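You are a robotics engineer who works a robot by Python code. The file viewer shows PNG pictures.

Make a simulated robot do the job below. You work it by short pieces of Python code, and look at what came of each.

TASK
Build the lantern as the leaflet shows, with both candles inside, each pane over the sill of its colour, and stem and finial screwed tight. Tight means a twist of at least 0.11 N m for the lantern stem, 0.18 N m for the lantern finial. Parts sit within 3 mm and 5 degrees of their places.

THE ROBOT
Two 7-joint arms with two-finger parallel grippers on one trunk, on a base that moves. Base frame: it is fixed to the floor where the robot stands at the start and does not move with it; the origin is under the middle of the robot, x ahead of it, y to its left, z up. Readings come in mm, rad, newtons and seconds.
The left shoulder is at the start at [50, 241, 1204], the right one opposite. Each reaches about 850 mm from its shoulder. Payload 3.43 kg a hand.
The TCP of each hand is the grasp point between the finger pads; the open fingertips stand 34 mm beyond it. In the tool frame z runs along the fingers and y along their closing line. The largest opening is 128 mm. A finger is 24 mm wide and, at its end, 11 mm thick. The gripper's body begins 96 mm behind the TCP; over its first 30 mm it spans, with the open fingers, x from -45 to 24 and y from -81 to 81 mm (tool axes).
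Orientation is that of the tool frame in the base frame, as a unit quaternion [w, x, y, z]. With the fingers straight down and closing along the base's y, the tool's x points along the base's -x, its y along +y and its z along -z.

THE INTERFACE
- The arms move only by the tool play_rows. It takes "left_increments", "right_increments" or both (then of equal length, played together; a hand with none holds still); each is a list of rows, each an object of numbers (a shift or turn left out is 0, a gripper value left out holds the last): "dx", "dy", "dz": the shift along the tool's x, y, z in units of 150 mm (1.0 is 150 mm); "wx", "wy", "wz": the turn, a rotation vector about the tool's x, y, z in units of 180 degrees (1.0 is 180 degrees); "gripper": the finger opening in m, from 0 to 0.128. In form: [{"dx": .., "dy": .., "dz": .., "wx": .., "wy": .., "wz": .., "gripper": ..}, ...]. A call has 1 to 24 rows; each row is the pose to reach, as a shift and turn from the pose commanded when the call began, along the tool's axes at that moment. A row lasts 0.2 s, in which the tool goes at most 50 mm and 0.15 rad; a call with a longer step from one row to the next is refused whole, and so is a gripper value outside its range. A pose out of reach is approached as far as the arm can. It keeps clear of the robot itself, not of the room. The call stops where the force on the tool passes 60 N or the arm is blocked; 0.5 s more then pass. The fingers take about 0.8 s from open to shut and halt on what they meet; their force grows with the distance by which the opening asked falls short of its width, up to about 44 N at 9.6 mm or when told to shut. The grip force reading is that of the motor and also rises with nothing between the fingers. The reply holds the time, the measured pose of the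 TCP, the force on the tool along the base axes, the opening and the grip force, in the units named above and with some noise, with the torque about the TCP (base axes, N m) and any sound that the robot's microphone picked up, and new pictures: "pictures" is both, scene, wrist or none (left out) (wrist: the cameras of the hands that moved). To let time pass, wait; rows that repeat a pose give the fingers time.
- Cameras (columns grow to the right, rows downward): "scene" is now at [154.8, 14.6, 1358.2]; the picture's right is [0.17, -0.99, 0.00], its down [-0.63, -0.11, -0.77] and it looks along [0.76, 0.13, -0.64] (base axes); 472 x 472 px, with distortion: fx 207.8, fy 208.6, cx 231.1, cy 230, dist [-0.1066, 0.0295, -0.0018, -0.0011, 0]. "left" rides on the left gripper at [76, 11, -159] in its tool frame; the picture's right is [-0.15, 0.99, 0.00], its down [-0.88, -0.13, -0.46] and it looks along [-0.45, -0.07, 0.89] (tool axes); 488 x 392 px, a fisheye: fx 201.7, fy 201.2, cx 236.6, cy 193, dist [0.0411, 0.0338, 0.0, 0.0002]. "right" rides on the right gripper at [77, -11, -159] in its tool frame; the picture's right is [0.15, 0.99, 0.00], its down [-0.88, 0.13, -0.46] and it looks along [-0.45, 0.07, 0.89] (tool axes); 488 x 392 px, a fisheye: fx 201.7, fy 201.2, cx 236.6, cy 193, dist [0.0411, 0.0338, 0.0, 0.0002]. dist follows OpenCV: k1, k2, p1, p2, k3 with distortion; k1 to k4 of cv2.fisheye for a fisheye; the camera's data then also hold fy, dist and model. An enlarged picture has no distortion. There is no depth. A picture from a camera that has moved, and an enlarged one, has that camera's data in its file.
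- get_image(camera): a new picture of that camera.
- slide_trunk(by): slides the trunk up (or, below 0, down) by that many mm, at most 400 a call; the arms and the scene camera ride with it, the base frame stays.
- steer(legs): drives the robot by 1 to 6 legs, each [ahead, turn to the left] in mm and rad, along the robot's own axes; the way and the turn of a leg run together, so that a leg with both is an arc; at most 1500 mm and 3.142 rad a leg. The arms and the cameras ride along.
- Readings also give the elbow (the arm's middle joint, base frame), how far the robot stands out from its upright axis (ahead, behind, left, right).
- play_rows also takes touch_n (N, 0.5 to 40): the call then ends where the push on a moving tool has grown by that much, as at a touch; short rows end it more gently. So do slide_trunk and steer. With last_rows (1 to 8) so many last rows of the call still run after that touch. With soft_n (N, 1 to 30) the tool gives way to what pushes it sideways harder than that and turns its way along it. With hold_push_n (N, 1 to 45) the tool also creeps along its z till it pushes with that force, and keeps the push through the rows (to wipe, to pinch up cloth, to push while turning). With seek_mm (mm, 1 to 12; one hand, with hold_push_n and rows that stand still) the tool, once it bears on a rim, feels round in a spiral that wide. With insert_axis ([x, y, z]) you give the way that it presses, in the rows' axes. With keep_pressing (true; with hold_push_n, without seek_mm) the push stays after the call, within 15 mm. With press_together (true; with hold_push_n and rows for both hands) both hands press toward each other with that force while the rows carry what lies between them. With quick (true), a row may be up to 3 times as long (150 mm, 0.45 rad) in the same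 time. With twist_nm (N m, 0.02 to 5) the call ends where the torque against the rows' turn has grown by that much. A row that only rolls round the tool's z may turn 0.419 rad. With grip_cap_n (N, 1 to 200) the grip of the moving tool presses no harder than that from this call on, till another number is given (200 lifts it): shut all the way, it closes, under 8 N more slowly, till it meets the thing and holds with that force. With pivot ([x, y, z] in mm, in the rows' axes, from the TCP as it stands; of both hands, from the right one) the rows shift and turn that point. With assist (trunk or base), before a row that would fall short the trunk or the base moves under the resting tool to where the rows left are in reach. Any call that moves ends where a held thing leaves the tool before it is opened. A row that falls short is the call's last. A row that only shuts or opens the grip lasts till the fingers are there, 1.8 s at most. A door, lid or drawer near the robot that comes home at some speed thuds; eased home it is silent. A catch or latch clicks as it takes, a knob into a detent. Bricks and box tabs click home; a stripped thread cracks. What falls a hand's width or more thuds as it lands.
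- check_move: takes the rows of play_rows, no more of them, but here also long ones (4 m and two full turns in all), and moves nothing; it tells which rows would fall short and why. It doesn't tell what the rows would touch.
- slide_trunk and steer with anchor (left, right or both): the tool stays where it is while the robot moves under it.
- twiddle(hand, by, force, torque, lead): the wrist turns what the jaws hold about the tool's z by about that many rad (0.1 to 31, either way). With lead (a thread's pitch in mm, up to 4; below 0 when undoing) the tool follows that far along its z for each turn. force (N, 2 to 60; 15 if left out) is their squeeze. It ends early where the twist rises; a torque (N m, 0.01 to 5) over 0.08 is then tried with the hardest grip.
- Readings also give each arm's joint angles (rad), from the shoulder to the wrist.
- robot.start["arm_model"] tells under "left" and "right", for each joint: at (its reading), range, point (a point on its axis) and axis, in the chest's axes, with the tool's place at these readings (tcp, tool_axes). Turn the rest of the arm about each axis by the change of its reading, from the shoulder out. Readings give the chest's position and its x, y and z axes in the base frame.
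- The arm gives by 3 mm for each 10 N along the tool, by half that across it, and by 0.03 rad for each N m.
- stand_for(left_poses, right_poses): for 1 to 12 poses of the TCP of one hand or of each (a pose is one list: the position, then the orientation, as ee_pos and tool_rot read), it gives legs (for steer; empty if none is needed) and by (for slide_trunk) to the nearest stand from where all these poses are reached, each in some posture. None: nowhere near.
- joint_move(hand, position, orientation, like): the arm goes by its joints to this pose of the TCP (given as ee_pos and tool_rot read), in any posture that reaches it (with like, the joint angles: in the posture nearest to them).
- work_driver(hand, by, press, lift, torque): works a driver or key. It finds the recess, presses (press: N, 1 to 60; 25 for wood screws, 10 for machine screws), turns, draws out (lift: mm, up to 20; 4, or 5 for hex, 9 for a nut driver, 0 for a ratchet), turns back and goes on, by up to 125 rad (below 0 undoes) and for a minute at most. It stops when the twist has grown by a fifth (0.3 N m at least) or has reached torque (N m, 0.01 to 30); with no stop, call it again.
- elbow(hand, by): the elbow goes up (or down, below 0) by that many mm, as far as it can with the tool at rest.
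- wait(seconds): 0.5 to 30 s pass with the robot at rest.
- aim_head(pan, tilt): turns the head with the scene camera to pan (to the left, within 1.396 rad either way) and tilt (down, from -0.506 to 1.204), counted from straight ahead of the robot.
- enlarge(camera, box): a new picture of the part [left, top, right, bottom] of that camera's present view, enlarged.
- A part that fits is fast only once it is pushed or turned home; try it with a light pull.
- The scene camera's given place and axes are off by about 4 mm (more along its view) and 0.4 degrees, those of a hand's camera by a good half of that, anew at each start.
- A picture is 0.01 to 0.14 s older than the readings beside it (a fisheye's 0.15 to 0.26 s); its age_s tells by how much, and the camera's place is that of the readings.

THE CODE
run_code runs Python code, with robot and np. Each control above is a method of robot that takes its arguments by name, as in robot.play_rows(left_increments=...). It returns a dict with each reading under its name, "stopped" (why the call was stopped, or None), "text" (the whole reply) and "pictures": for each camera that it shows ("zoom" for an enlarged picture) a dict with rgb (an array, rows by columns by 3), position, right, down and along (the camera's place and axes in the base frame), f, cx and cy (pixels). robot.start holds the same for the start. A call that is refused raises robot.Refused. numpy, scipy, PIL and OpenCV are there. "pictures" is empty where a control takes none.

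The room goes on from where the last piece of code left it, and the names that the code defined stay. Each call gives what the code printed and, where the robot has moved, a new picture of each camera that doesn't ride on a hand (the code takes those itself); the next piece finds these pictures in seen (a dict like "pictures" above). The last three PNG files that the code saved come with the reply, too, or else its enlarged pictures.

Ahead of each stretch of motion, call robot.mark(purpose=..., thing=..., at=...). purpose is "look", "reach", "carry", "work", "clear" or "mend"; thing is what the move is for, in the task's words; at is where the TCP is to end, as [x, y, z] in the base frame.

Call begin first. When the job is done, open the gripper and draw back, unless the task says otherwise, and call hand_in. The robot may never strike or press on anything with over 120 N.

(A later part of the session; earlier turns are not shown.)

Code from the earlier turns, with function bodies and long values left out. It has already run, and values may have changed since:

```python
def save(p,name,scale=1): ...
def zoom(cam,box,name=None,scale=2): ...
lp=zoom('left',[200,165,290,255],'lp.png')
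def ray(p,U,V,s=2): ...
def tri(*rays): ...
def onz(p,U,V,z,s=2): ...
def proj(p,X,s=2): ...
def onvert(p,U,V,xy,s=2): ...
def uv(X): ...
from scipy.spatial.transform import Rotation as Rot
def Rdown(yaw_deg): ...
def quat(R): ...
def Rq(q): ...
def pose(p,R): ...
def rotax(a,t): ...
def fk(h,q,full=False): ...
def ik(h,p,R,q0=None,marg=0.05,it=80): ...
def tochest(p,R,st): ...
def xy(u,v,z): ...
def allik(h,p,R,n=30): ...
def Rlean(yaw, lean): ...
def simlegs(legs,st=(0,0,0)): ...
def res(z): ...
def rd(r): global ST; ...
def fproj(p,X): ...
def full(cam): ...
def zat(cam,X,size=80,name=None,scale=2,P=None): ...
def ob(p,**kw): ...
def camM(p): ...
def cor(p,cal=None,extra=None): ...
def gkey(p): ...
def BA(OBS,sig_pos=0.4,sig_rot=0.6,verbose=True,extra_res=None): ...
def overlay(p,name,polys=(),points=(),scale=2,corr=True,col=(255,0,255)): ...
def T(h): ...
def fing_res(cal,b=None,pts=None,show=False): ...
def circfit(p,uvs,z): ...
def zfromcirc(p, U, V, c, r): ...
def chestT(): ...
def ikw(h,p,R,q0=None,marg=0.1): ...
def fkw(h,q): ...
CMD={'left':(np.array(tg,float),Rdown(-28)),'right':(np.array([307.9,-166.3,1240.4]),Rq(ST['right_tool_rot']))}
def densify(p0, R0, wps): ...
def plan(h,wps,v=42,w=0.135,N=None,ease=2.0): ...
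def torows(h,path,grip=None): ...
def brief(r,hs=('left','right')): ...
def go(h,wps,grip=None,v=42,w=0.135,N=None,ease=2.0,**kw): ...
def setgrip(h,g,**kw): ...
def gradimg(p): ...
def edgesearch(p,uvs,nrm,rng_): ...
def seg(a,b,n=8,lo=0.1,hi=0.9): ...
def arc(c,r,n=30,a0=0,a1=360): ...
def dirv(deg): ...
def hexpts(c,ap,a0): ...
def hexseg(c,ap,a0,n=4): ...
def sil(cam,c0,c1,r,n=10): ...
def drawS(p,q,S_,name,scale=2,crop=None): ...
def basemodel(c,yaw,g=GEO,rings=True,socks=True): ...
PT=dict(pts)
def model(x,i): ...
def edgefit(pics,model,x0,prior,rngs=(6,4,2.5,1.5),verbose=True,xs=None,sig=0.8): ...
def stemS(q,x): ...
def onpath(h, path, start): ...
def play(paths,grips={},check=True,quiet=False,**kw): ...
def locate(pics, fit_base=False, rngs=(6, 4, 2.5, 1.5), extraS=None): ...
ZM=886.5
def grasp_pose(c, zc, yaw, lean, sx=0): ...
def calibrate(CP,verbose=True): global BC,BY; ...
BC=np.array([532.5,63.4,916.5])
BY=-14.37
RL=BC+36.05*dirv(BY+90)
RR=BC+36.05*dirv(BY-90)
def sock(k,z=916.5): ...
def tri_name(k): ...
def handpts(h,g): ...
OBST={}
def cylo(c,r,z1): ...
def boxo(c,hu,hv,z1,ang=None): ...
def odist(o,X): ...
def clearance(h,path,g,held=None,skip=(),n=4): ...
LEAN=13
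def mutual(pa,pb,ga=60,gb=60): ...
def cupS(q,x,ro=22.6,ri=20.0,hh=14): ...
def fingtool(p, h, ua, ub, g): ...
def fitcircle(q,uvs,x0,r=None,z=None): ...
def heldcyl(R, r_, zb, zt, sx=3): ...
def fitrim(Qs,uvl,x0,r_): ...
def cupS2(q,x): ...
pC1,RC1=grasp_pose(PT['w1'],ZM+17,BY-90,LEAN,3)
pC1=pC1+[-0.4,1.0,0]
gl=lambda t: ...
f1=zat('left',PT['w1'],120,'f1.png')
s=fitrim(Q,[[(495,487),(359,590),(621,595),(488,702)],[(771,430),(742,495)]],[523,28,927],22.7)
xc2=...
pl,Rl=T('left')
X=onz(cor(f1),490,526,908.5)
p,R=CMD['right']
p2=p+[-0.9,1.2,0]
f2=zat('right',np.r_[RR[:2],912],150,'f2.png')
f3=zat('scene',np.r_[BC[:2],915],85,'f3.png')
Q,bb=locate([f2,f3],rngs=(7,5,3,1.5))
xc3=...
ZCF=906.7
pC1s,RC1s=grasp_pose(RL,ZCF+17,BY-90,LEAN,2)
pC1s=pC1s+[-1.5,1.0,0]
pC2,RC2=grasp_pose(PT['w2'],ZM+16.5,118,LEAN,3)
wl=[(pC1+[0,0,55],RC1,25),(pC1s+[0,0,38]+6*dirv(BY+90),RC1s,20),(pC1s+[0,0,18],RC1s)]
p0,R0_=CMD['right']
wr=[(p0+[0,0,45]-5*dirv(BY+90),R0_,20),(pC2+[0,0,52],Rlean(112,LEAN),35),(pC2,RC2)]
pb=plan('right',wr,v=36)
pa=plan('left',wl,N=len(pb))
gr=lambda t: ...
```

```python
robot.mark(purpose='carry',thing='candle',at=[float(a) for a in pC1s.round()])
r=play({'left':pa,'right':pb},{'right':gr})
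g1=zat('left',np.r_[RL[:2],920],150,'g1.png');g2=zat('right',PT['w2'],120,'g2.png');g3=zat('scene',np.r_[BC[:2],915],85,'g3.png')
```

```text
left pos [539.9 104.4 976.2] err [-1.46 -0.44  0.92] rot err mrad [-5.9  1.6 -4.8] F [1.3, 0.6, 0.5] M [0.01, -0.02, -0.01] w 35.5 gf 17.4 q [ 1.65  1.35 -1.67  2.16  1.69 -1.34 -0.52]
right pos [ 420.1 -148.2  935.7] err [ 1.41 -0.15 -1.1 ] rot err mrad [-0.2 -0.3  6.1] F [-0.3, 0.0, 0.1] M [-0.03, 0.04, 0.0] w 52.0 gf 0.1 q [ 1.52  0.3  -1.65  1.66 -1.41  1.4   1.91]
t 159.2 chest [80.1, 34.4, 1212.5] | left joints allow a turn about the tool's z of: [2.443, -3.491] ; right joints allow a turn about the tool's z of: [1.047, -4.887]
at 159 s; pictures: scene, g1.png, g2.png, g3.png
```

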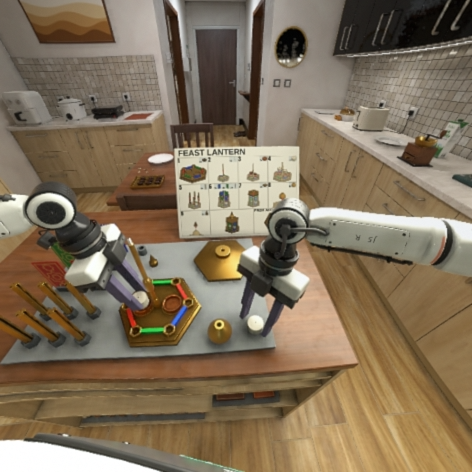

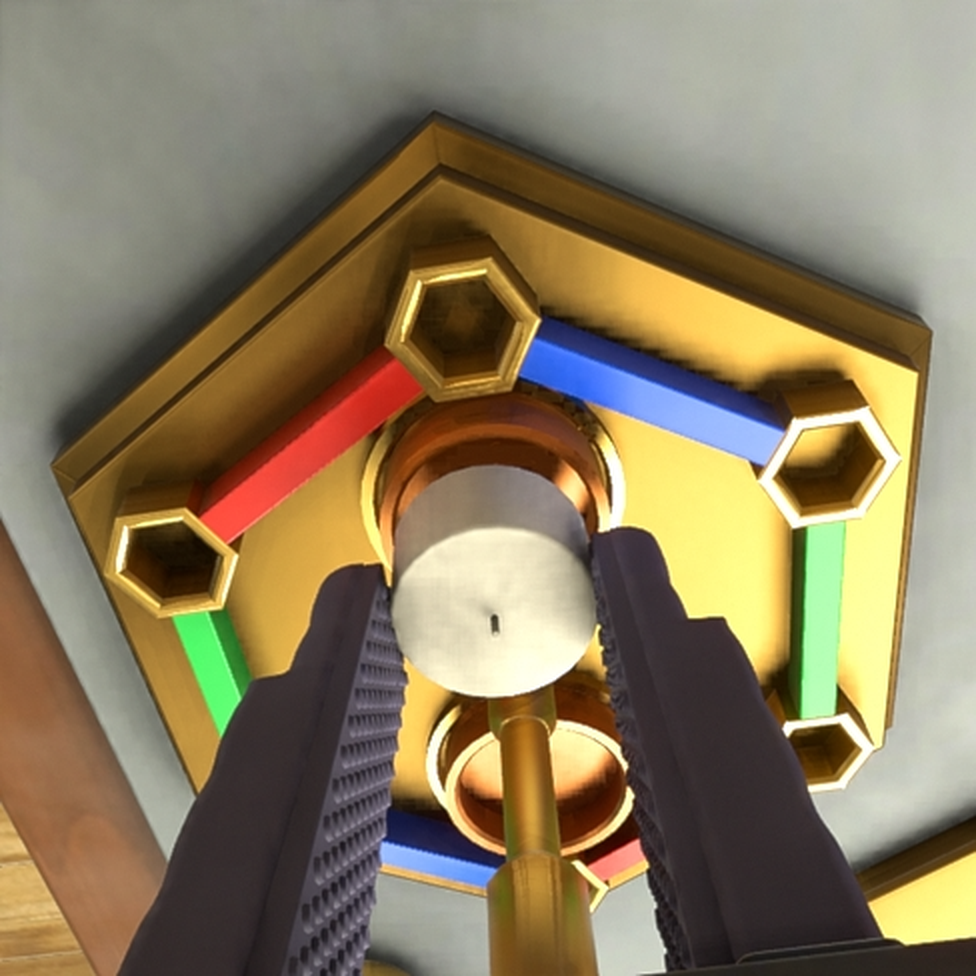

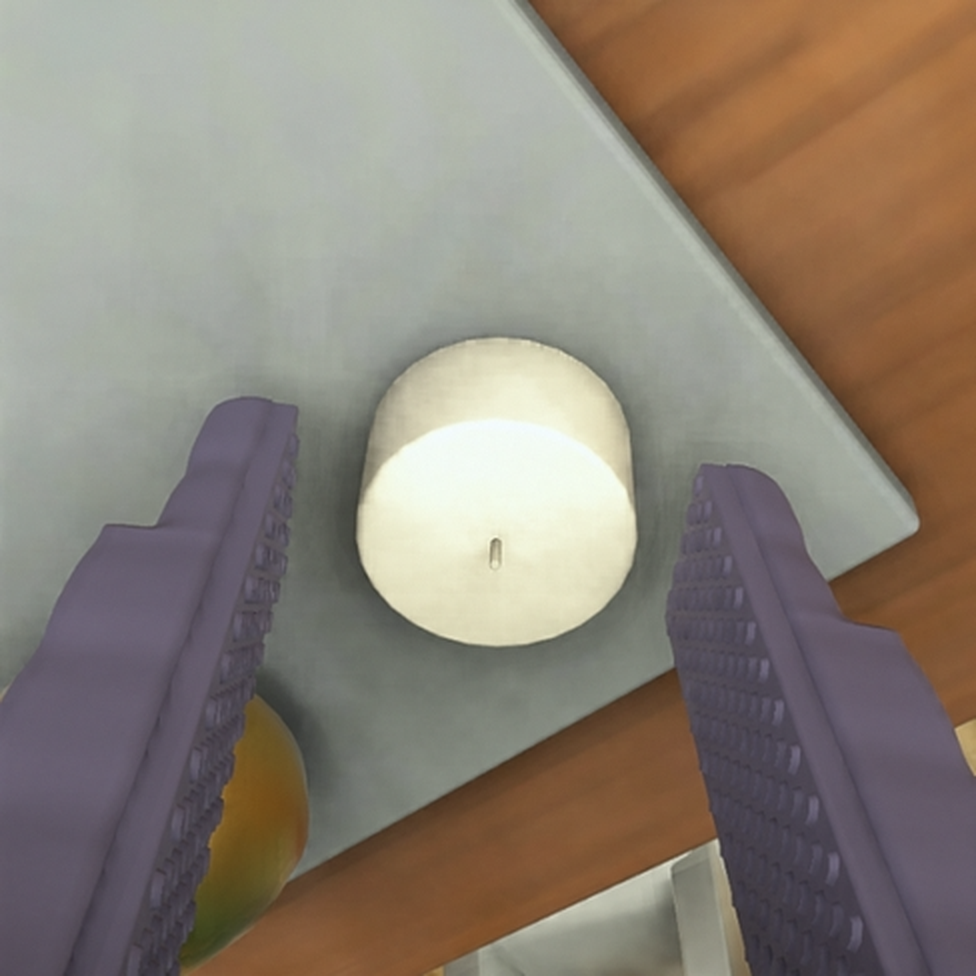

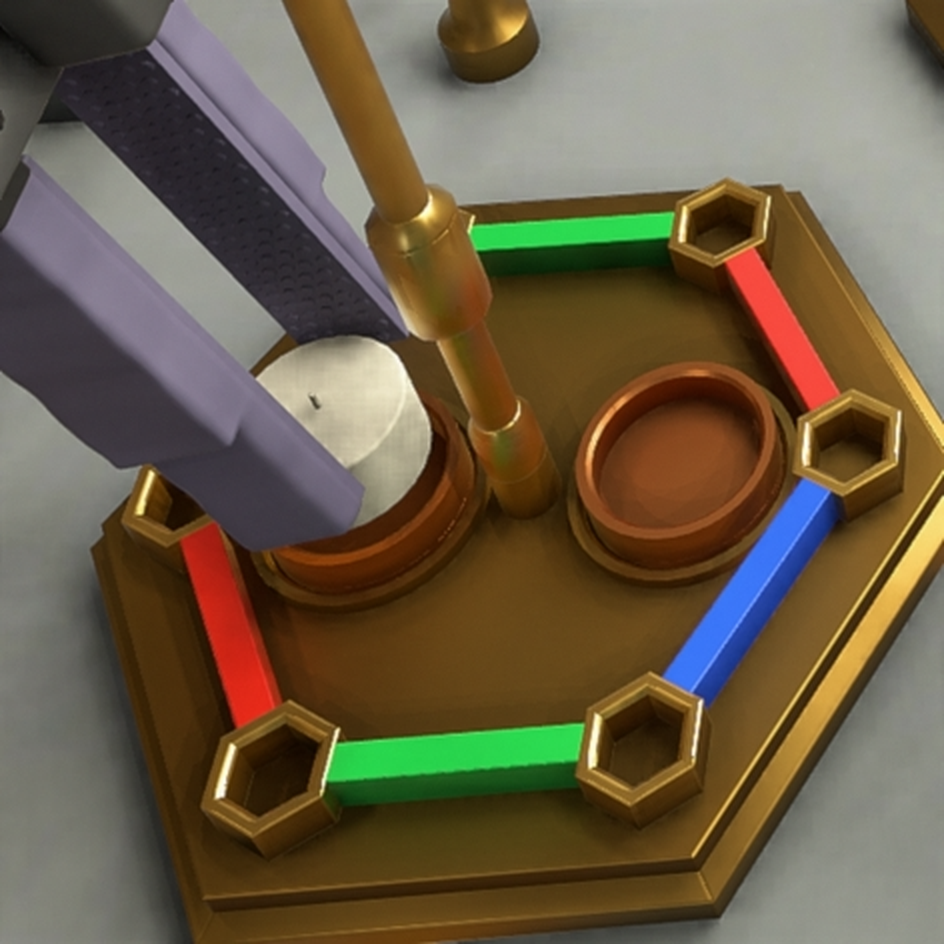

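```python
Q,bb=locate([g1,g3],rngs=(7,5,3,1.5))
W,e=tri(ray(Q[0],495,616),ray(Q[1],318,407));print(W,e)
def candS(q,x,r_=18.4,hh=20.5):
    c=np.array(x[:3]);az=np.degrees(np.arctan2(*(q['position']-c)[1::-1]))
    return np.vstack([arc(c,r_,40),arc(c-[0,0,hh],r_,16,az-70,az+70)]+sil(q['position'],c-[0,0,hh-2],c-[0,0,2],r_,5))
xw=edgefit([g1,g3],lambda x,i:(Q[i],candS(Q[i],x,x[3],x[4])),[*W,18.4,20.5],[1.5,1.5,1.5,.5,1],rngs=(3,2,1.5));print(xw,'offset',xw[:2]-RL[:2])
drawS(g1,Q[0],candS(Q[0],xw,*xw[3:]),'o0.png');drawS(g3,Q[1],candS(Q[1],xw,*xw[3:]),'o1.png')
pr,Rr_=T('right');X=onz(cor(g2),496,540,908.5);print('candle in tool',Rr_.T@(X-pr),fingtool(g2,'right',(298,406),(700,464),52))
```

```text
edges [292, 313] median res px 0.25
base [532.5   63.4  916.5  -14.37] extras [[-0.7, -1.4, 0.2, 0.9, -0.3, -0.1], [-0.2, 0.2, 0.1, -0.1, 0.1, 0.2]]
[540.51  98.6  947.33] [0.26, 0.26]
edges [66, 45] median res px 0.26
[540.47  98.33 947.26  18.28  21.54] offset [-0.98  0.01]
candle in tool [ 1.95 -0.14 27.46] (array([ 2.06, -1.29,  0.  ]), np.float64(1.5214185111563765))
at 159 s; pictures: o0.png, o1.png
```

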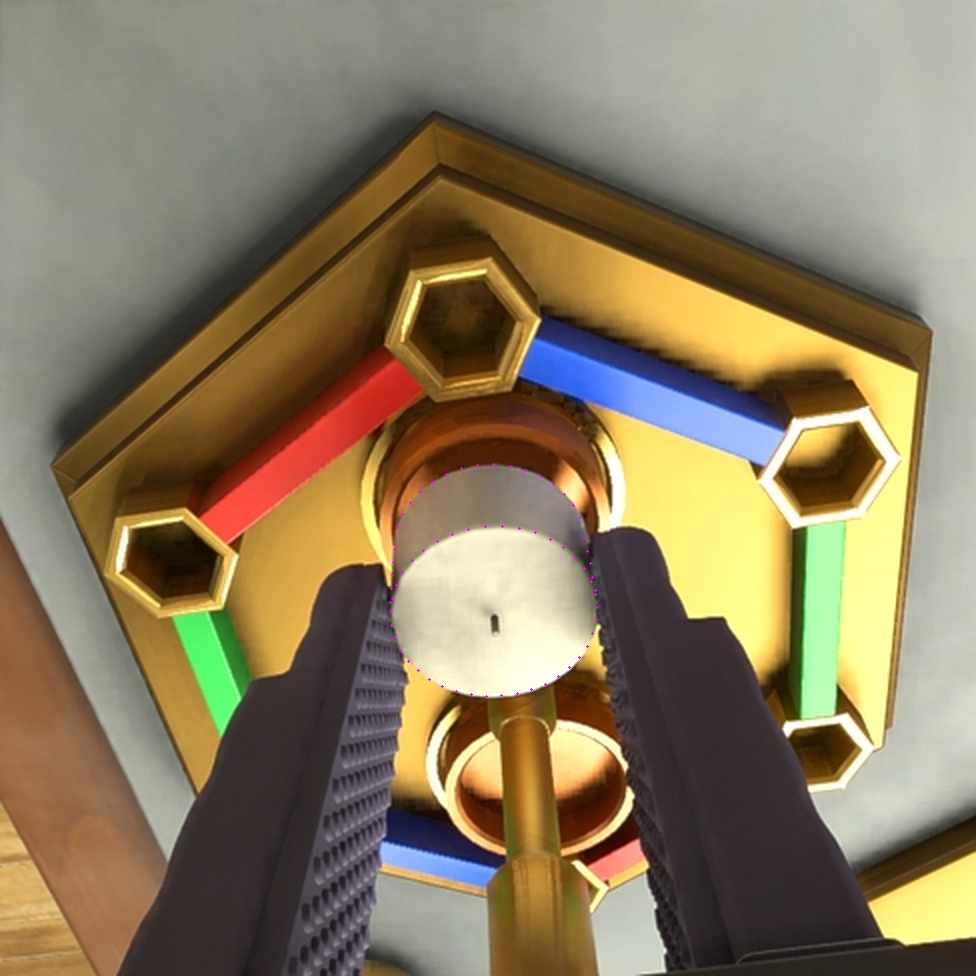

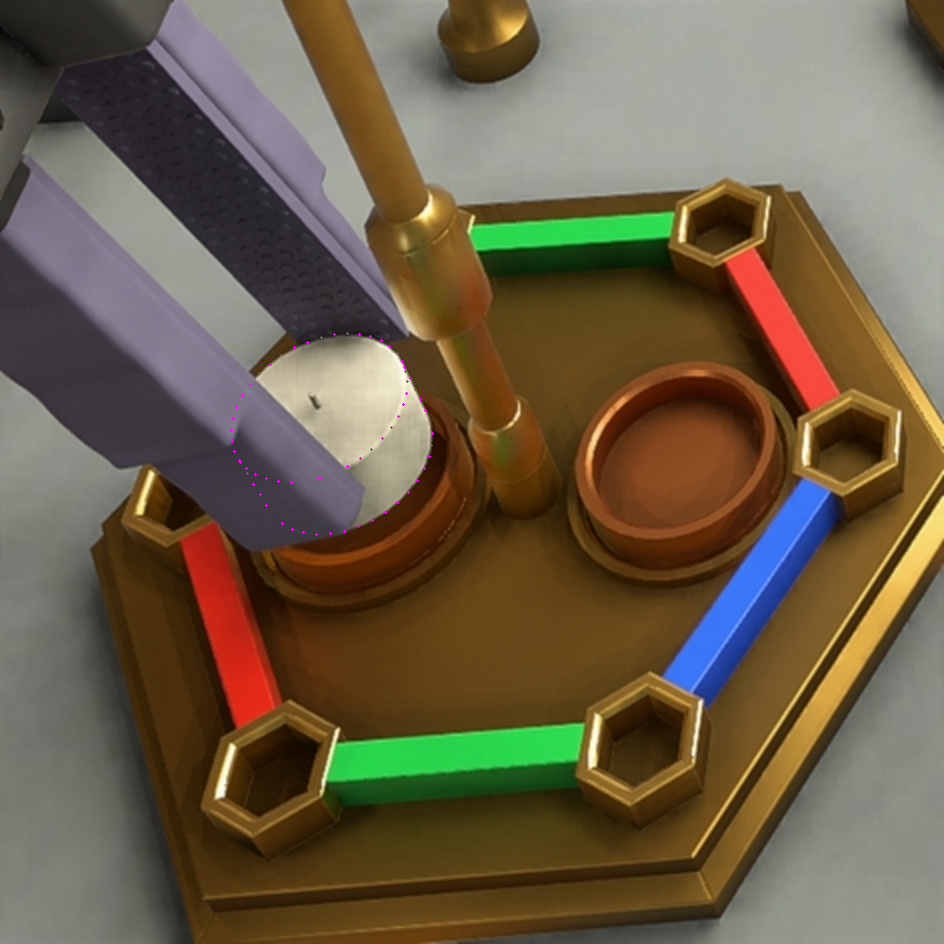

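```python
p,R=CMD['left'];p2=p+[0.9,0,0]
r=go('left',[(p2+[0,0,-4],R,2),(p2+[0,0,-24],R)],v=4,ease=0.7,touch_n=3)
print('sank',p[2]-CMD['left'][0][2])
g1=zat('left',np.r_[RL[:2],920],150);g3=zat('scene',np.r_[BC[:2],915],85)
Q,bb=locate([g1,g3],rngs=(7,5,3,1.5))
xw2=edgefit([g1,g3],lambda x,i:(Q[i],candS(Q[i],x,18.3,21.5)[:40]),[*RL[:2],xw[2]-(p[2]-CMD['left'][0][2])],[1.5,1.5,1.5],rngs=(3,2,1.5));print(xw2,'offset',xw2[:2]-RL[:2])
drawS(g3,Q[1],candS(Q[1],xw2,18.3,21.5),'o1.png')
# the posts' cross-section and turn
def postsec(c,a0,ap=8.0,gw=2.2,gd=4.2):
    P=[]
    for i in range(3):
        a=a0+120*i;nn=dirv(a);t=dirv(a+90);s=ap*np.tan(np.pi/6)
        P+=[c+ap*nn-s*t,c+ap*nn-gw*t,c+(ap-gd)*nn-gw*t,c+(ap-gd)*nn+gw*t,c+ap*nn+gw*t,c+ap*nn+s*t]
    return np.array(P+[P[0]])
def postS(c,a0,*g):
    P=postsec(np.array(c,float),a0,*g);return np.vstack([seg(P[i],P[i+1],5 if i%6==5 else 2,0.25,0.75) for i in range(18)])
for i in range(6): PT[f'p{i}']=tri_name(f'p{i}')
ql=cor(lp)
xp=edgefit([lp],lambda x,i:(ql,np.vstack([postS([x[3+3*k],x[4+3*k],1018],x[5+3*k],*x[:3]) for k in range(5)])),np.r_[8,2.2,4.2,np.ravel([[*PT[f'p{k}'][:2],BY+270] for k in range(5)])],[1,1,1]+[1,1,5]*5,rngs=(3,2,1.5,1));print(xp[:3],xp[3:].reshape(-1,3))
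drawS(lp,ql,np.vstack([postS([xp[3+3*k],xp[4+3*k],1018],xp[5+3*k],*xp[:3]) for k in range(5)]),'o2.png',scale=4,crop=(280,720,1830,1560))
```

```text
left pos [543.2 103.6 959.8] err [ 0.94 -1.24  0.  ] rot err mrad [-5.9  1.6 -4.8] F [0.4, 0.2, 0.3] M [0.01, 0.04, 0.01] w 35.5 gf 17.1 q [ 1.61  1.34 -1.69  2.15  1.65 -1.3  -0.53]
t 161.1 chest [80.0, 34.5, 1212.4] | left joints allow a turn about the tool's z of: [2.443, -3.491] ; stopped in row 7 (left hand): the force on the tool changed by as much as was asked; the commanded pose now lies on the row's line, as far along as the tool got
sank 15.478484311385841
edges [288, 311] median res px 0.26
base [532.5   63.4  916.5  -14.37] extras [[-0.1, -2.0, -0.4, 1.9, -0.2, -1.2], [-0.2, 0.2, 0.2, -0.1, 0.1, 0.1]]
edges [40, 27] median res px 0.18
[542.18  98.37 930.27] offset [0.73 0.05]
edges [225] median res px 0.04
[8.04 1.94 3.93] [[505.9  241.26 255.41]
 [520.89 299.66 255.76]
 [535.78 358.04 255.9 ]
 [569.2  224.96 255.45]
 [584.01 283.56 256.9 ]]
at 161 s; pictures: scene, o1.png, o2.png
```

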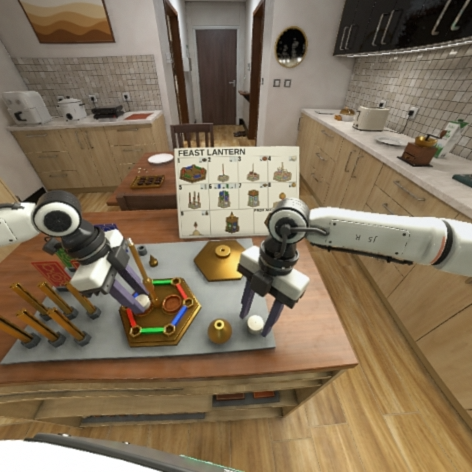

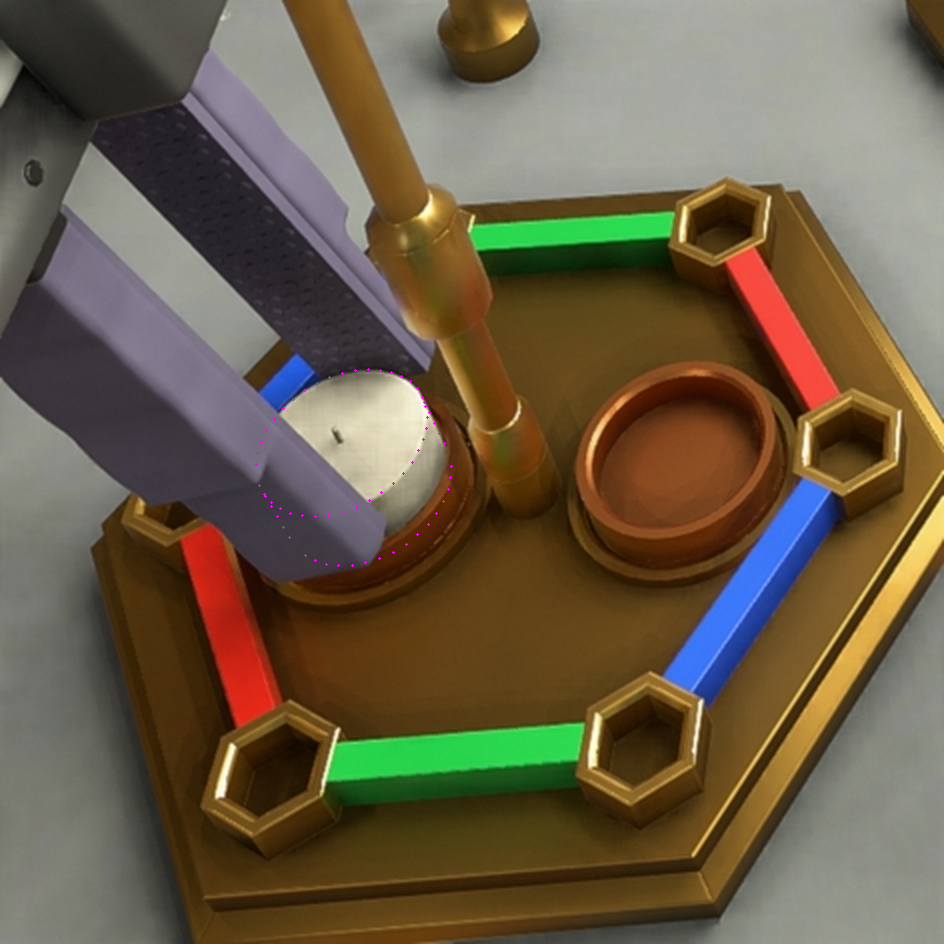

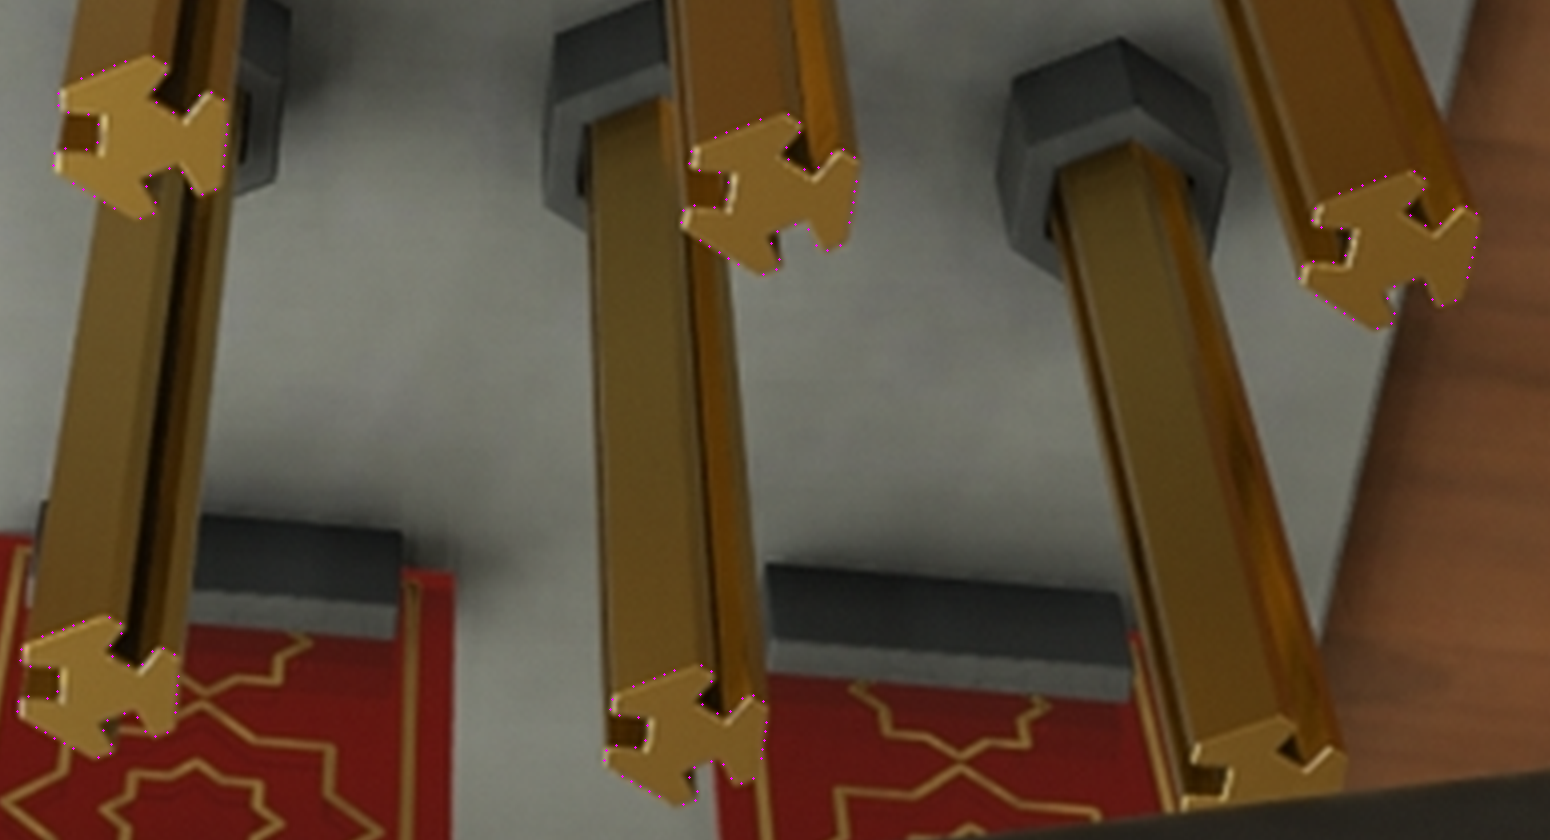

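```python
robot.mark(purpose='clear',thing='candle',at=[548,130,1060])
r=play({h:[(CMD[h][0],CMD[h][1],0)] for h in('left','right')},{'left':42,'right':0},check=False)
del OBST['w2'];OBST['cL']=cylo(RL,18.4,930);OBST['wL']=cylo(RL,1,935)
POST={i:np.r_[(xp[3:].reshape(-1,3)[i,:2]+PT[f'p{i}'][:2])/2 if i<5 else PT['p5'][:2]+[-0.2,0.1],1018] for i in range(6)};print(POST)
ZG=1027.0
Rp=Rdown(BY)
p0,R0_=CMD['left']
wl=[(p0+[0,0,50]+10*dirv(BY+90),R0_,25),(np.r_[(p0[:2]+POST[0][:2])/2,1085],Rlean(-65,6),40),(np.r_[POST[0][:2],1082],Rlean(BY-6,0),20),(np.r_[POST[0][:2],ZG],Rp)]
pC2s,RC2s=grasp_pose(RR,ZCF+16.5,78,LEAN,1.5);pC2s=pC2s+[-1.3,0.5,0]
wr=[(pC2+[0,0,62],Rlean(113,LEAN),30),(pC2s+[0,0,44]-25*dirv(BY+90),RC2s,25),(pC2s+[0,0,34],RC2s,12),(pC2s+[0,0,18],RC2s)]
pa=plan('left',wl);pb=plan('right',wr,N=len(pa))
gl=lambda t:42 if t<1.5 else 32
clearance('left',pa,gl,n=6);clearance('right',pb,37,heldcyl(RC2,18.5,-16,6),n=5);mutual(pa,pb,42,37)
print(robot.check_move(left_increments=torows('left',pa[:24]),right_increments=torows('right',pb[:24]))['text'])
```

```text
left pos [543.1 103.7 959.8] err [ 0.84 -1.14  0.  ] rot err mrad [-4.3  2.8 -5. ] F [0.2, 1.2, -0.3] M [-0.03, -0.02, 0.02] w 42.4 gf 0.1 q [ 1.61  1.34 -1.69  2.15  1.65 -1.3  -0.53]
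right pos [ 420.1 -148.1  936.1] err [ 1.41 -0.05 -0.7 ] rot err mrad [ 1.5 -1.3  5.9] F [-0.4, 0.1, 0.3] M [-0.02, 0.0, -0.03] w 35.6 gf 16.3 q [ 1.52  0.3  -1.65  1.67 -1.41  1.4   1.91]
t 162.7 chest [80.1, 34.5, 1212.5] | left joints allow a turn about the tool's z of: [2.443, -3.491] ; right joints allow a turn about the tool's z of: [1.047, -4.887]
{0: array([ 505.76,  241.27, 1018.  ]), 1: array([ 520.8 ,  299.62, 1018.  ]), 2: array([ 535.64,  358.06, 1018.  ]), 3: array([ 569.35,  225.1 , 1018.  ]), 4: array([ 584.22,  283.52, 1018.  ]), 5: array([ 598.5 ,  341.92, 1018.  ])}
left 16 rows; nearest [('cL', (2.2, 0.28)), ('p0', (6.3, 4.0)), ('cupL', (10.0, 0.28)), ('sill2', (12.6, 0.28)), ('sill1', (12.9, 0.28)), ('stem', (16.3, 0.28))]
right 16 rows; nearest [('cupR', (6.2, 4.0)), ('stemgrip', (10.1, 4.0)), ('sF', (10.5, 4.0)), ('sill4', (12.8, 4.0)), ('sill5', (13.8, 4.0))]
mutual [202, 213, 213, 206, 203, 195, 189, 182, 175, 163, 149, 140, 127, 116, 111, 111]
every row is in reach
at 163 s; pictures: scene
```

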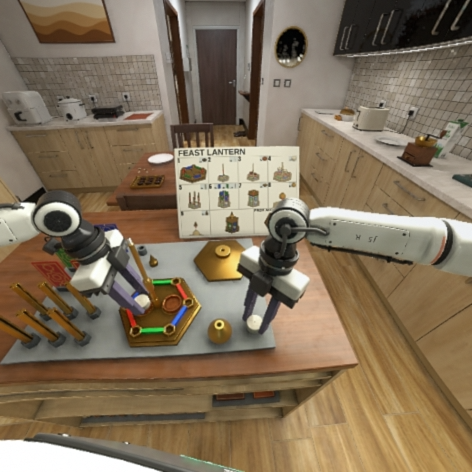

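```python
CMD['left']=(CMD['left'][0]+[0,-0.9,0.2],Rot.from_rotvec([-.0042,.0028,-.005]).as_matrix()@CMD['left'][1])
pa=plan('left',wl);pb=plan('right',wr,N=len(pa))
robot.mark(purpose='carry',thing='candle',at=[float(a) for a in pC2s.round()])
r=play({'left':pa,'right':pb},{'left':gl})
h1=zat('left',POST[0]-[0,0,20],120,'h1.png');h2=zat('right',np.r_[RR[:2],920],150,'h2.png');h3=zat('scene',np.r_[BC[:2],915],85,'h3.png')
```

```text
left pos [ 505.   241.1 1026.6] err [-0.76 -0.17 -0.4 ] rot err mrad [2.2 1.7 2.1] F [-0.9, -0.2, 0.3] M [0.02, 0.0, 0.02] w 32.1 gf 0.1 q [ 1.81  1.7  -1.58  2.35  1.71 -1.76  0.92]
right pos [521.4  23.2 974.3] err [ 0.43  0.27 -0.37] rot err mrad [-1.1 -6.7  6.2] F [0.4, 0.1, -0.1] M [0.0, 0.0, -0.02] w 35.6 gf 16.3 q [ 1.62 -0.26 -1.66  1.18 -1.39  1.29  2.68]
t 166.4 chest [80.0, 34.6, 1212.6] | left joints allow a turn about the tool's z of: [3.84, -2.094] ; right joints allow a turn about the tool's z of: [0.349, -5.585]
at 166 s; pictures: scene, h1.png, h2.png, h3.png
```

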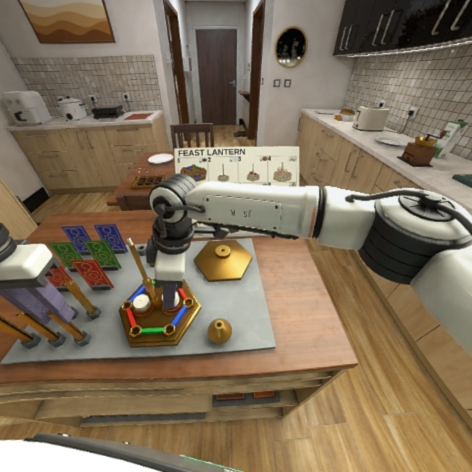

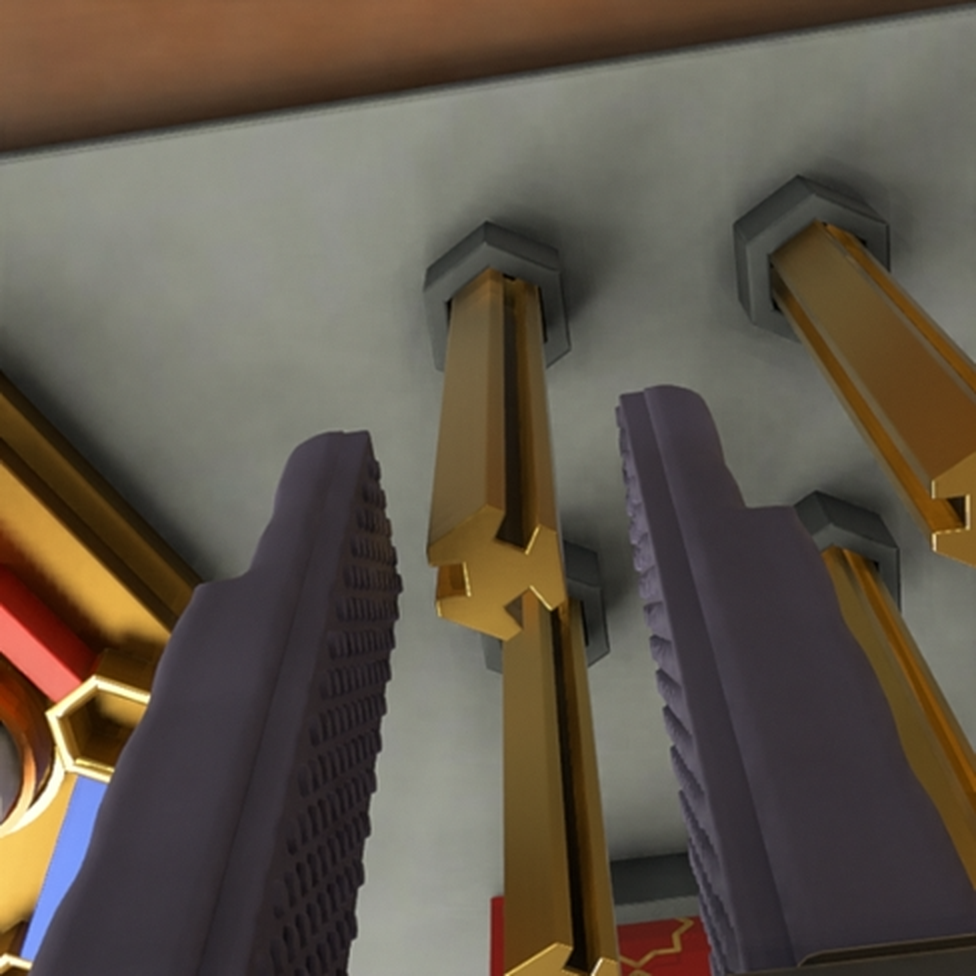

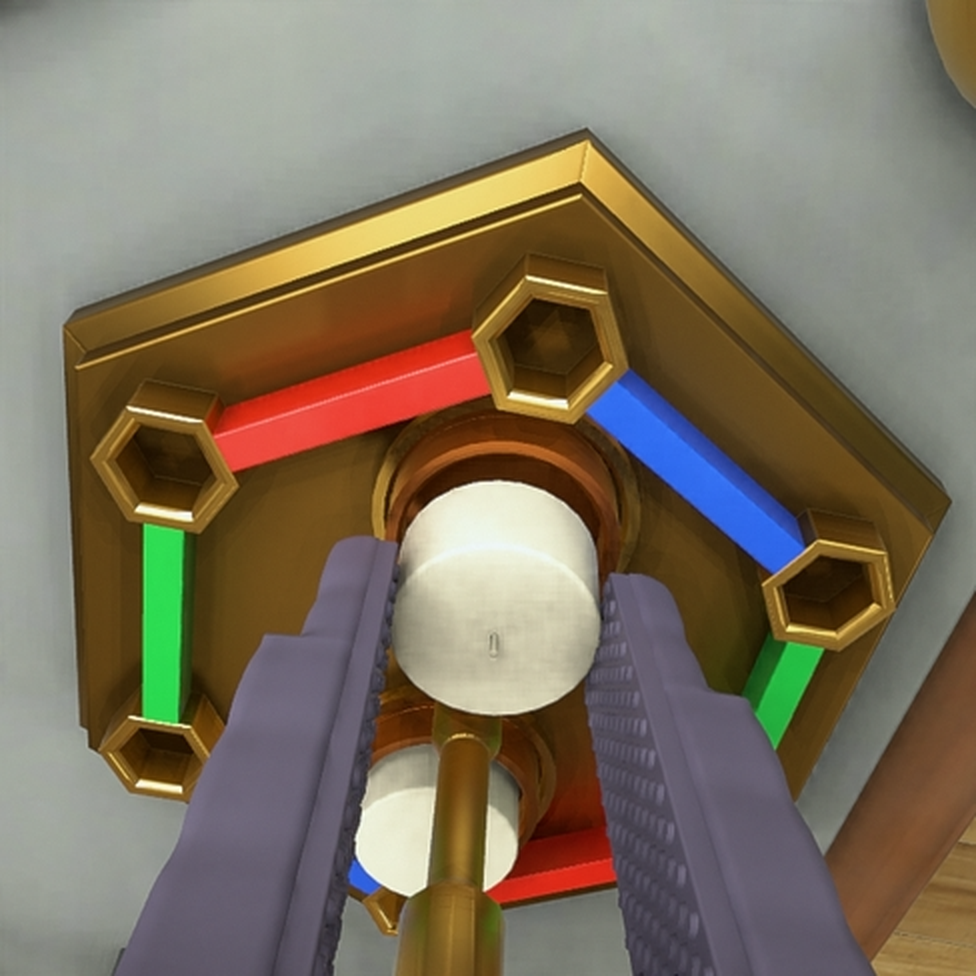

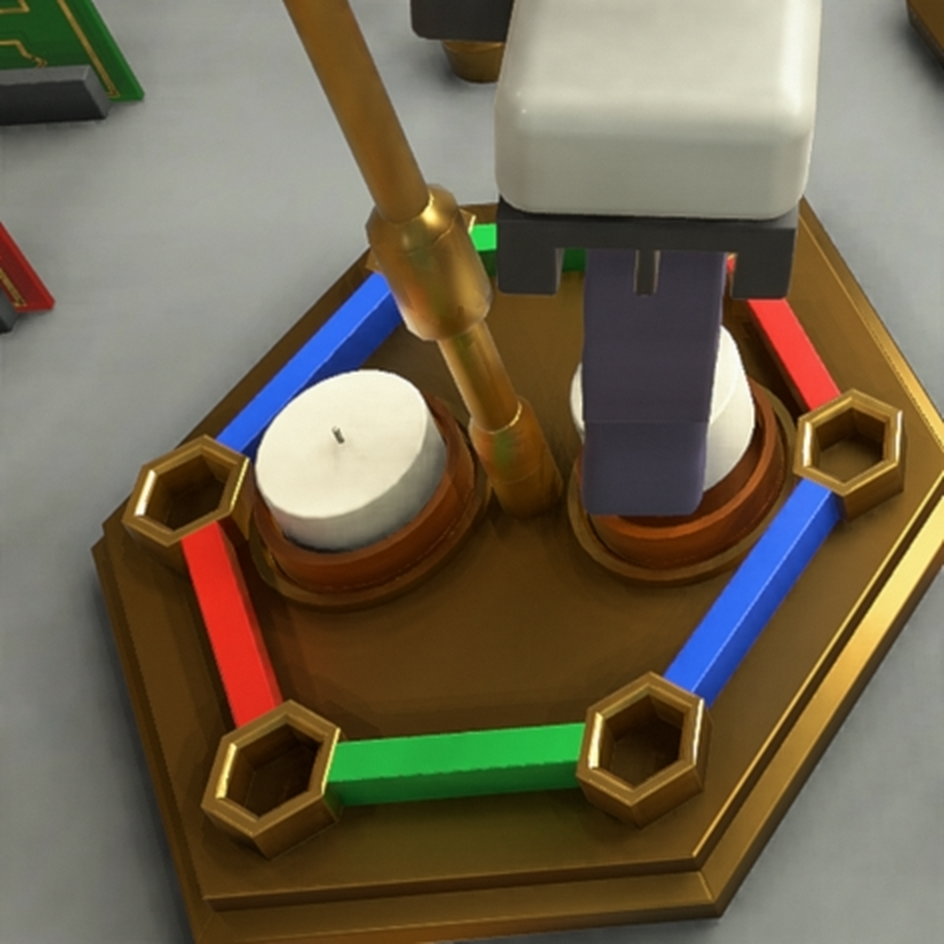

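```python
Q,bb=locate([h2,h3],rngs=(7,5,3,1.5))
W=onz(Q[0],494,636,946.5);print(W)
xw=edgefit([h2,h3],lambda x,i:(Q[i],candS(Q[i],x,18.3,21.5)),W,[1.5,1.5,1.5],rngs=(3,2,1.5));print(xw,edgefit.sd,'offset',xw[:2]-RR[:2]-[0.4,0.2])
xl=edgefit([h2,h3],lambda x,i:(Q[i],candS(Q[i],x,18.3,21.5)[:40]),[542,98.4,930],[1.5,1.5,1.5],rngs=(3,2,1.5));print('left candle',xl)
drawS(h2,Q[0],candS(Q[0],xw,18.3,21.5),'o0.png')
pl,Rl=T('left');X=onz(cor(h1),496,573,1018);print('post in tool',Rl.T@(X-pl),fingtool(h1,'left',(369,431),(619,396),32.1))
```

```text
edges [272, 293] median res px 0.24
base [532.5   63.4  916.5  -14.37] extras [[-0.5, 0.9, 0.2, -0.4, -0.3, 0.2], [-0.2, 0.2, 0.3, -0.2, 0.1, 0.4]]
[524.4   28.51 946.5 ]
edges [64, 40] median res px 0.28
[524.24  27.84 946.88] [0.06 0.09 0.16] offset [ 0.29 -0.84]
edges [34, 40] median res px 0.24
left candle [541.92  98.41 930.62]
post in tool [-1.33  0.83  8.6 ] (array([-1.7 ,  2.14,  0.  ]), np.float64(1.6694431721113219))
at 166 s; pictures: o0.png
```

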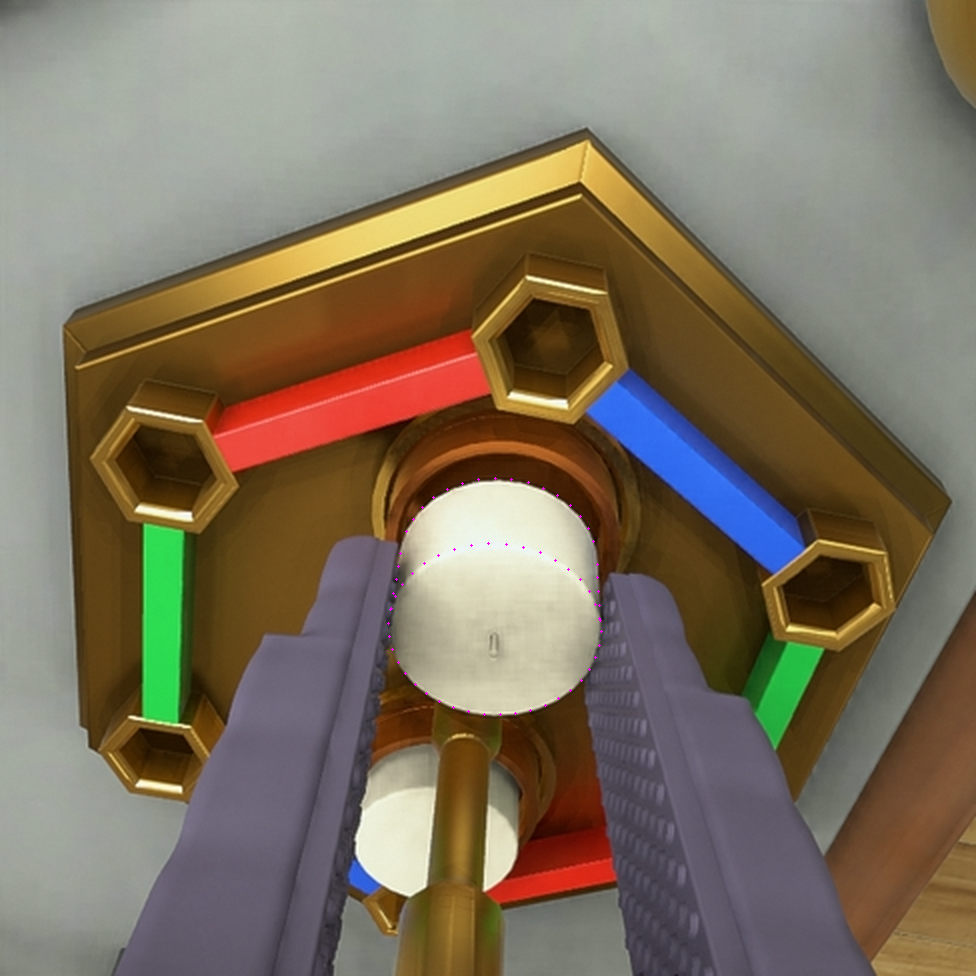

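```python
p,R=CMD['right'];p2=p+[-0.3,0.7,0]
r=go('right',[(p2+[0,0,-4],R,2),(p2+[0,0,-21],R)],v=4,ease=0.7,touch_n=3)
print('sank',p[2]-CMD['right'][0][2])
h2=zat('right',np.r_[RR[:2],920],150);h3=zat('scene',np.r_[BC[:2],915],85)
Q,bb=locate([h2,h3],rngs=(7,5,3,1.5))
xw2=edgefit([h2,h3],lambda x,i:(Q[i],candS(Q[i],x,18.3,21.5)[:40]),[*RR[:2],930.6],[1.5,1.5,1.5],rngs=(3,2,1.5));print(xw2,'offset',xw2[:2]-RR[:2])
drawS(h2,Q[0],candS(Q[0],xw2,18.3,21.5)[:40],'o0.png')
```

```text
right pos [521.7  23.  958.8] err [ 1.03 -0.63  0.  ] rot err mrad [-0.2  1.7  7.2] F [0.0, 0.3, 0.6] M [-0.02, 0.0, 0.0] w 35.6 gf 16.7 q [ 1.6  -0.26 -1.68  1.16 -1.4   1.27  2.67]
t 168.2 chest [80.0, 34.5, 1212.5] | right joints allow a turn about the tool's z of: [0.349, -5.585] ; stopped in row 7 (right hand): the force on the tool changed by as much as was asked; the commanded pose now lies on the row's line, as far along as the tool got
sank 15.866008784213932
edges [275, 290] median res px 0.22
base [532.5   63.4  916.5  -14.37] extras [[0.2, -0.3, 1.3, 0.3, 0.3, 0.1], [-0.1, 0.1, 0.2, -0.2, 0.1, 0.2]]
edges [40, 20] median res px 0.28
[523.29  28.73 930.73] offset [-0.26  0.25]
at 168 s; pictures: scene, o0.png
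```

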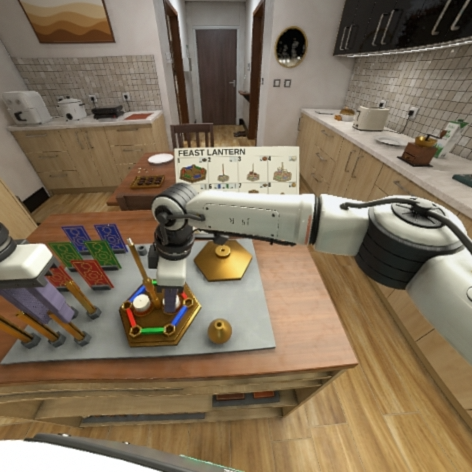

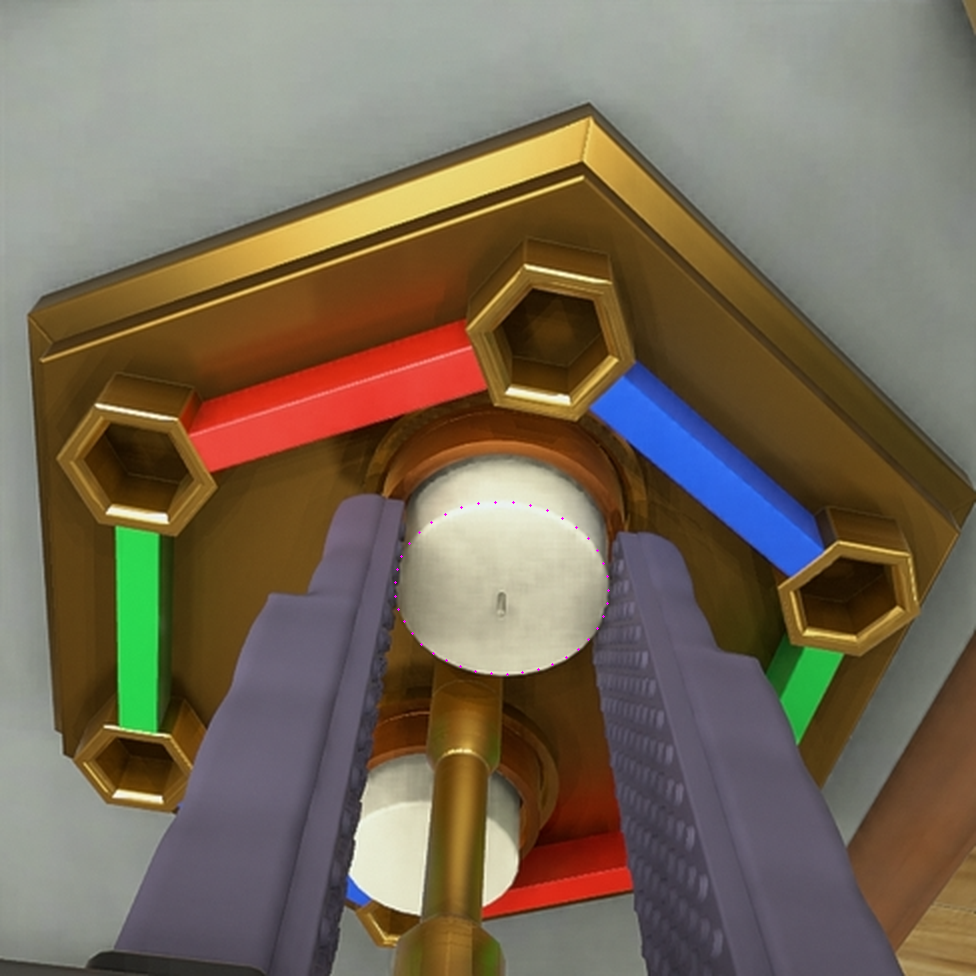

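```python
robot.mark(purpose='reach',thing='post',at=[505,241,1027])
r=play({h:[(CMD[h][0],CMD[h][1],0)] for h in('left','right')},{'left':0,'right':42},check=False,grip_cap_n=35)
OBST['cR']=cylo(RR,18.4,931);OBST['wR']=cylo(RR,1,936);del OBST['p0']
heldpost=np.array([(0,0,z,9.3) for z in np.linspace(20,131,12)])
def tb(u,v,z): return xy(u,v,z)
cu,cv=uv(BC)[:2]
ZH=ZG+35.5
SF=sock('F')
wl=[(np.r_[POST[0][:2],ZG+68],Rp,18),(tb(cu-62,cv,ZG+64),Rp,45),(np.r_[SF[:2],ZG+60],Rp,15),(np.r_[SF[:2],ZH],Rp)]
p0,R0_=CMD['right'];PARK=(tb(500,-70,1075),Rlean(BY+90,40))
wr=[(p0+[0,0,50]-12*dirv(BY+90),R0_,25),PARK]
pa=plan('left',wl,v=32);pb=plan('right',wr,N=len(pa)-3);pb=pb+[pb[-1]]*(len(pa)-len(pb))
gr=lambda t:42 if t<1.2 else 128
clearance('left',pa,16,heldpost,n=6);clearance('right',pb,gr,n=5);mutual(pa,pb,16,128)
print(robot.check_move(left_increments=torows('left',pa[:24]),right_increments=torows('right',pb[:24]))['text'])
```

```text
left pos [ 505.   240.8 1026.9] err [-0.76 -0.47 -0.1 ] rot err mrad [0.3 2.  2.1] F [0.2, -0.3, 0.8] M [-0.03, 0.01, 0.03] w 14.9 gf 29.0 q [ 1.81  1.7  -1.58  2.35  1.71 -1.75  0.92]
right pos [522.4  23.3 957.2] err [ 1.73 -0.33 -1.6 ] rot err mrad [1.3 2.9 7.3] F [0.2, 0.3, 0.4] M [0.01, 0.02, 0.02] w 42.5 gf 0.1 q [ 1.6  -0.26 -1.68  1.16 -1.4   1.27  2.67]
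t 169.7 chest [80.1, 34.5, 1212.6] | left joints allow a turn about the tool's z of: [3.84, -2.094] ; right joints allow a turn about the tool's z of: [0.349, -5.585]
left 14 rows; nearest [('sF', (5.7, 4.0)), ('sill4', (9.1, 4.0)), ('sill5', (9.1, 4.0)), ('cupR', (11.5, 4.0)), ('cR', (11.5, 4.0)), ('stem', (16.8, 2.75))]
right 14 rows; nearest [('cR', (0.8, 0.21)), ('cupR', (7.8, 0.21)), ('sill4', (10.4, 0.21)), ('sill5', (12.1, 0.21)), ('stem', (15.2, 0.21))]
mutual [116, 122, 145, 153, 157, 161, 166, 172, 174, 168, 151, 134, 131, 128]
every row is in reach
at 170 s; pictures: scene
```

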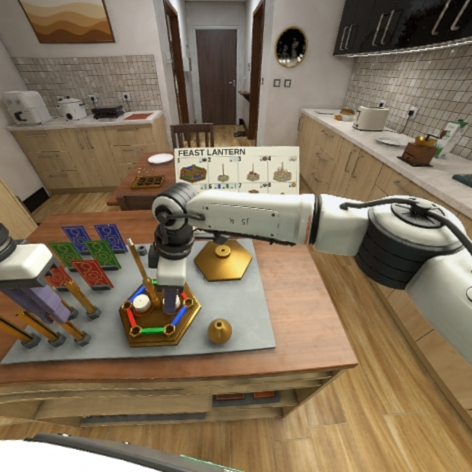

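```python
robot.mark(purpose='carry',thing='post',at=[float(a) for a in np.r_[SF[:2],ZG+18].round()])
r=play({'left':pa,'right':pb},{'right':gr})
def views(X,sl=80,sr=66,ss=66,names=('vl.png','vr.png','vs.png')):
    return [zat('left',X,sl,names[0]),zat('right',X,sr,names[1]),zat('scene',X,ss,names[2])]
V=views((SF+BC)/2+[0,0,15],110,90,90)
```

```text
left pos [ 514.8   -8.6 1062.8] err [0.96 0.85 0.3 ] rot err mrad [0.3 2.  2.1] F [-0.4, 0.0, -0.4] M [-0.01, 0.02, -0.03] w 14.9 gf 28.9 q [ 1.78  0.77 -1.54  1.97  1.78 -1.67  1.47]
right pos [ 469.7 -193.  1074.4] err [ 2.82 -0.85 -0.6 ] rot err mrad [-1.2  2.3  8.6] F [0.0, 0.5, 0.5] M [0.02, 0.04, -0.01] w 128.2 gf 0.0 q [ 1.52  0.6  -1.36  1.62 -1.1   1.28  2.3 ]
t 172.8 chest [81.1, 35.1, 1211.4] | left joints allow a turn about the tool's z of: [4.363, -1.571] ; right joints allow a turn about the tool's z of: [1.396, -5.411]
at 173 s; pictures: scene, vl.png, vr.png, vs.png
```

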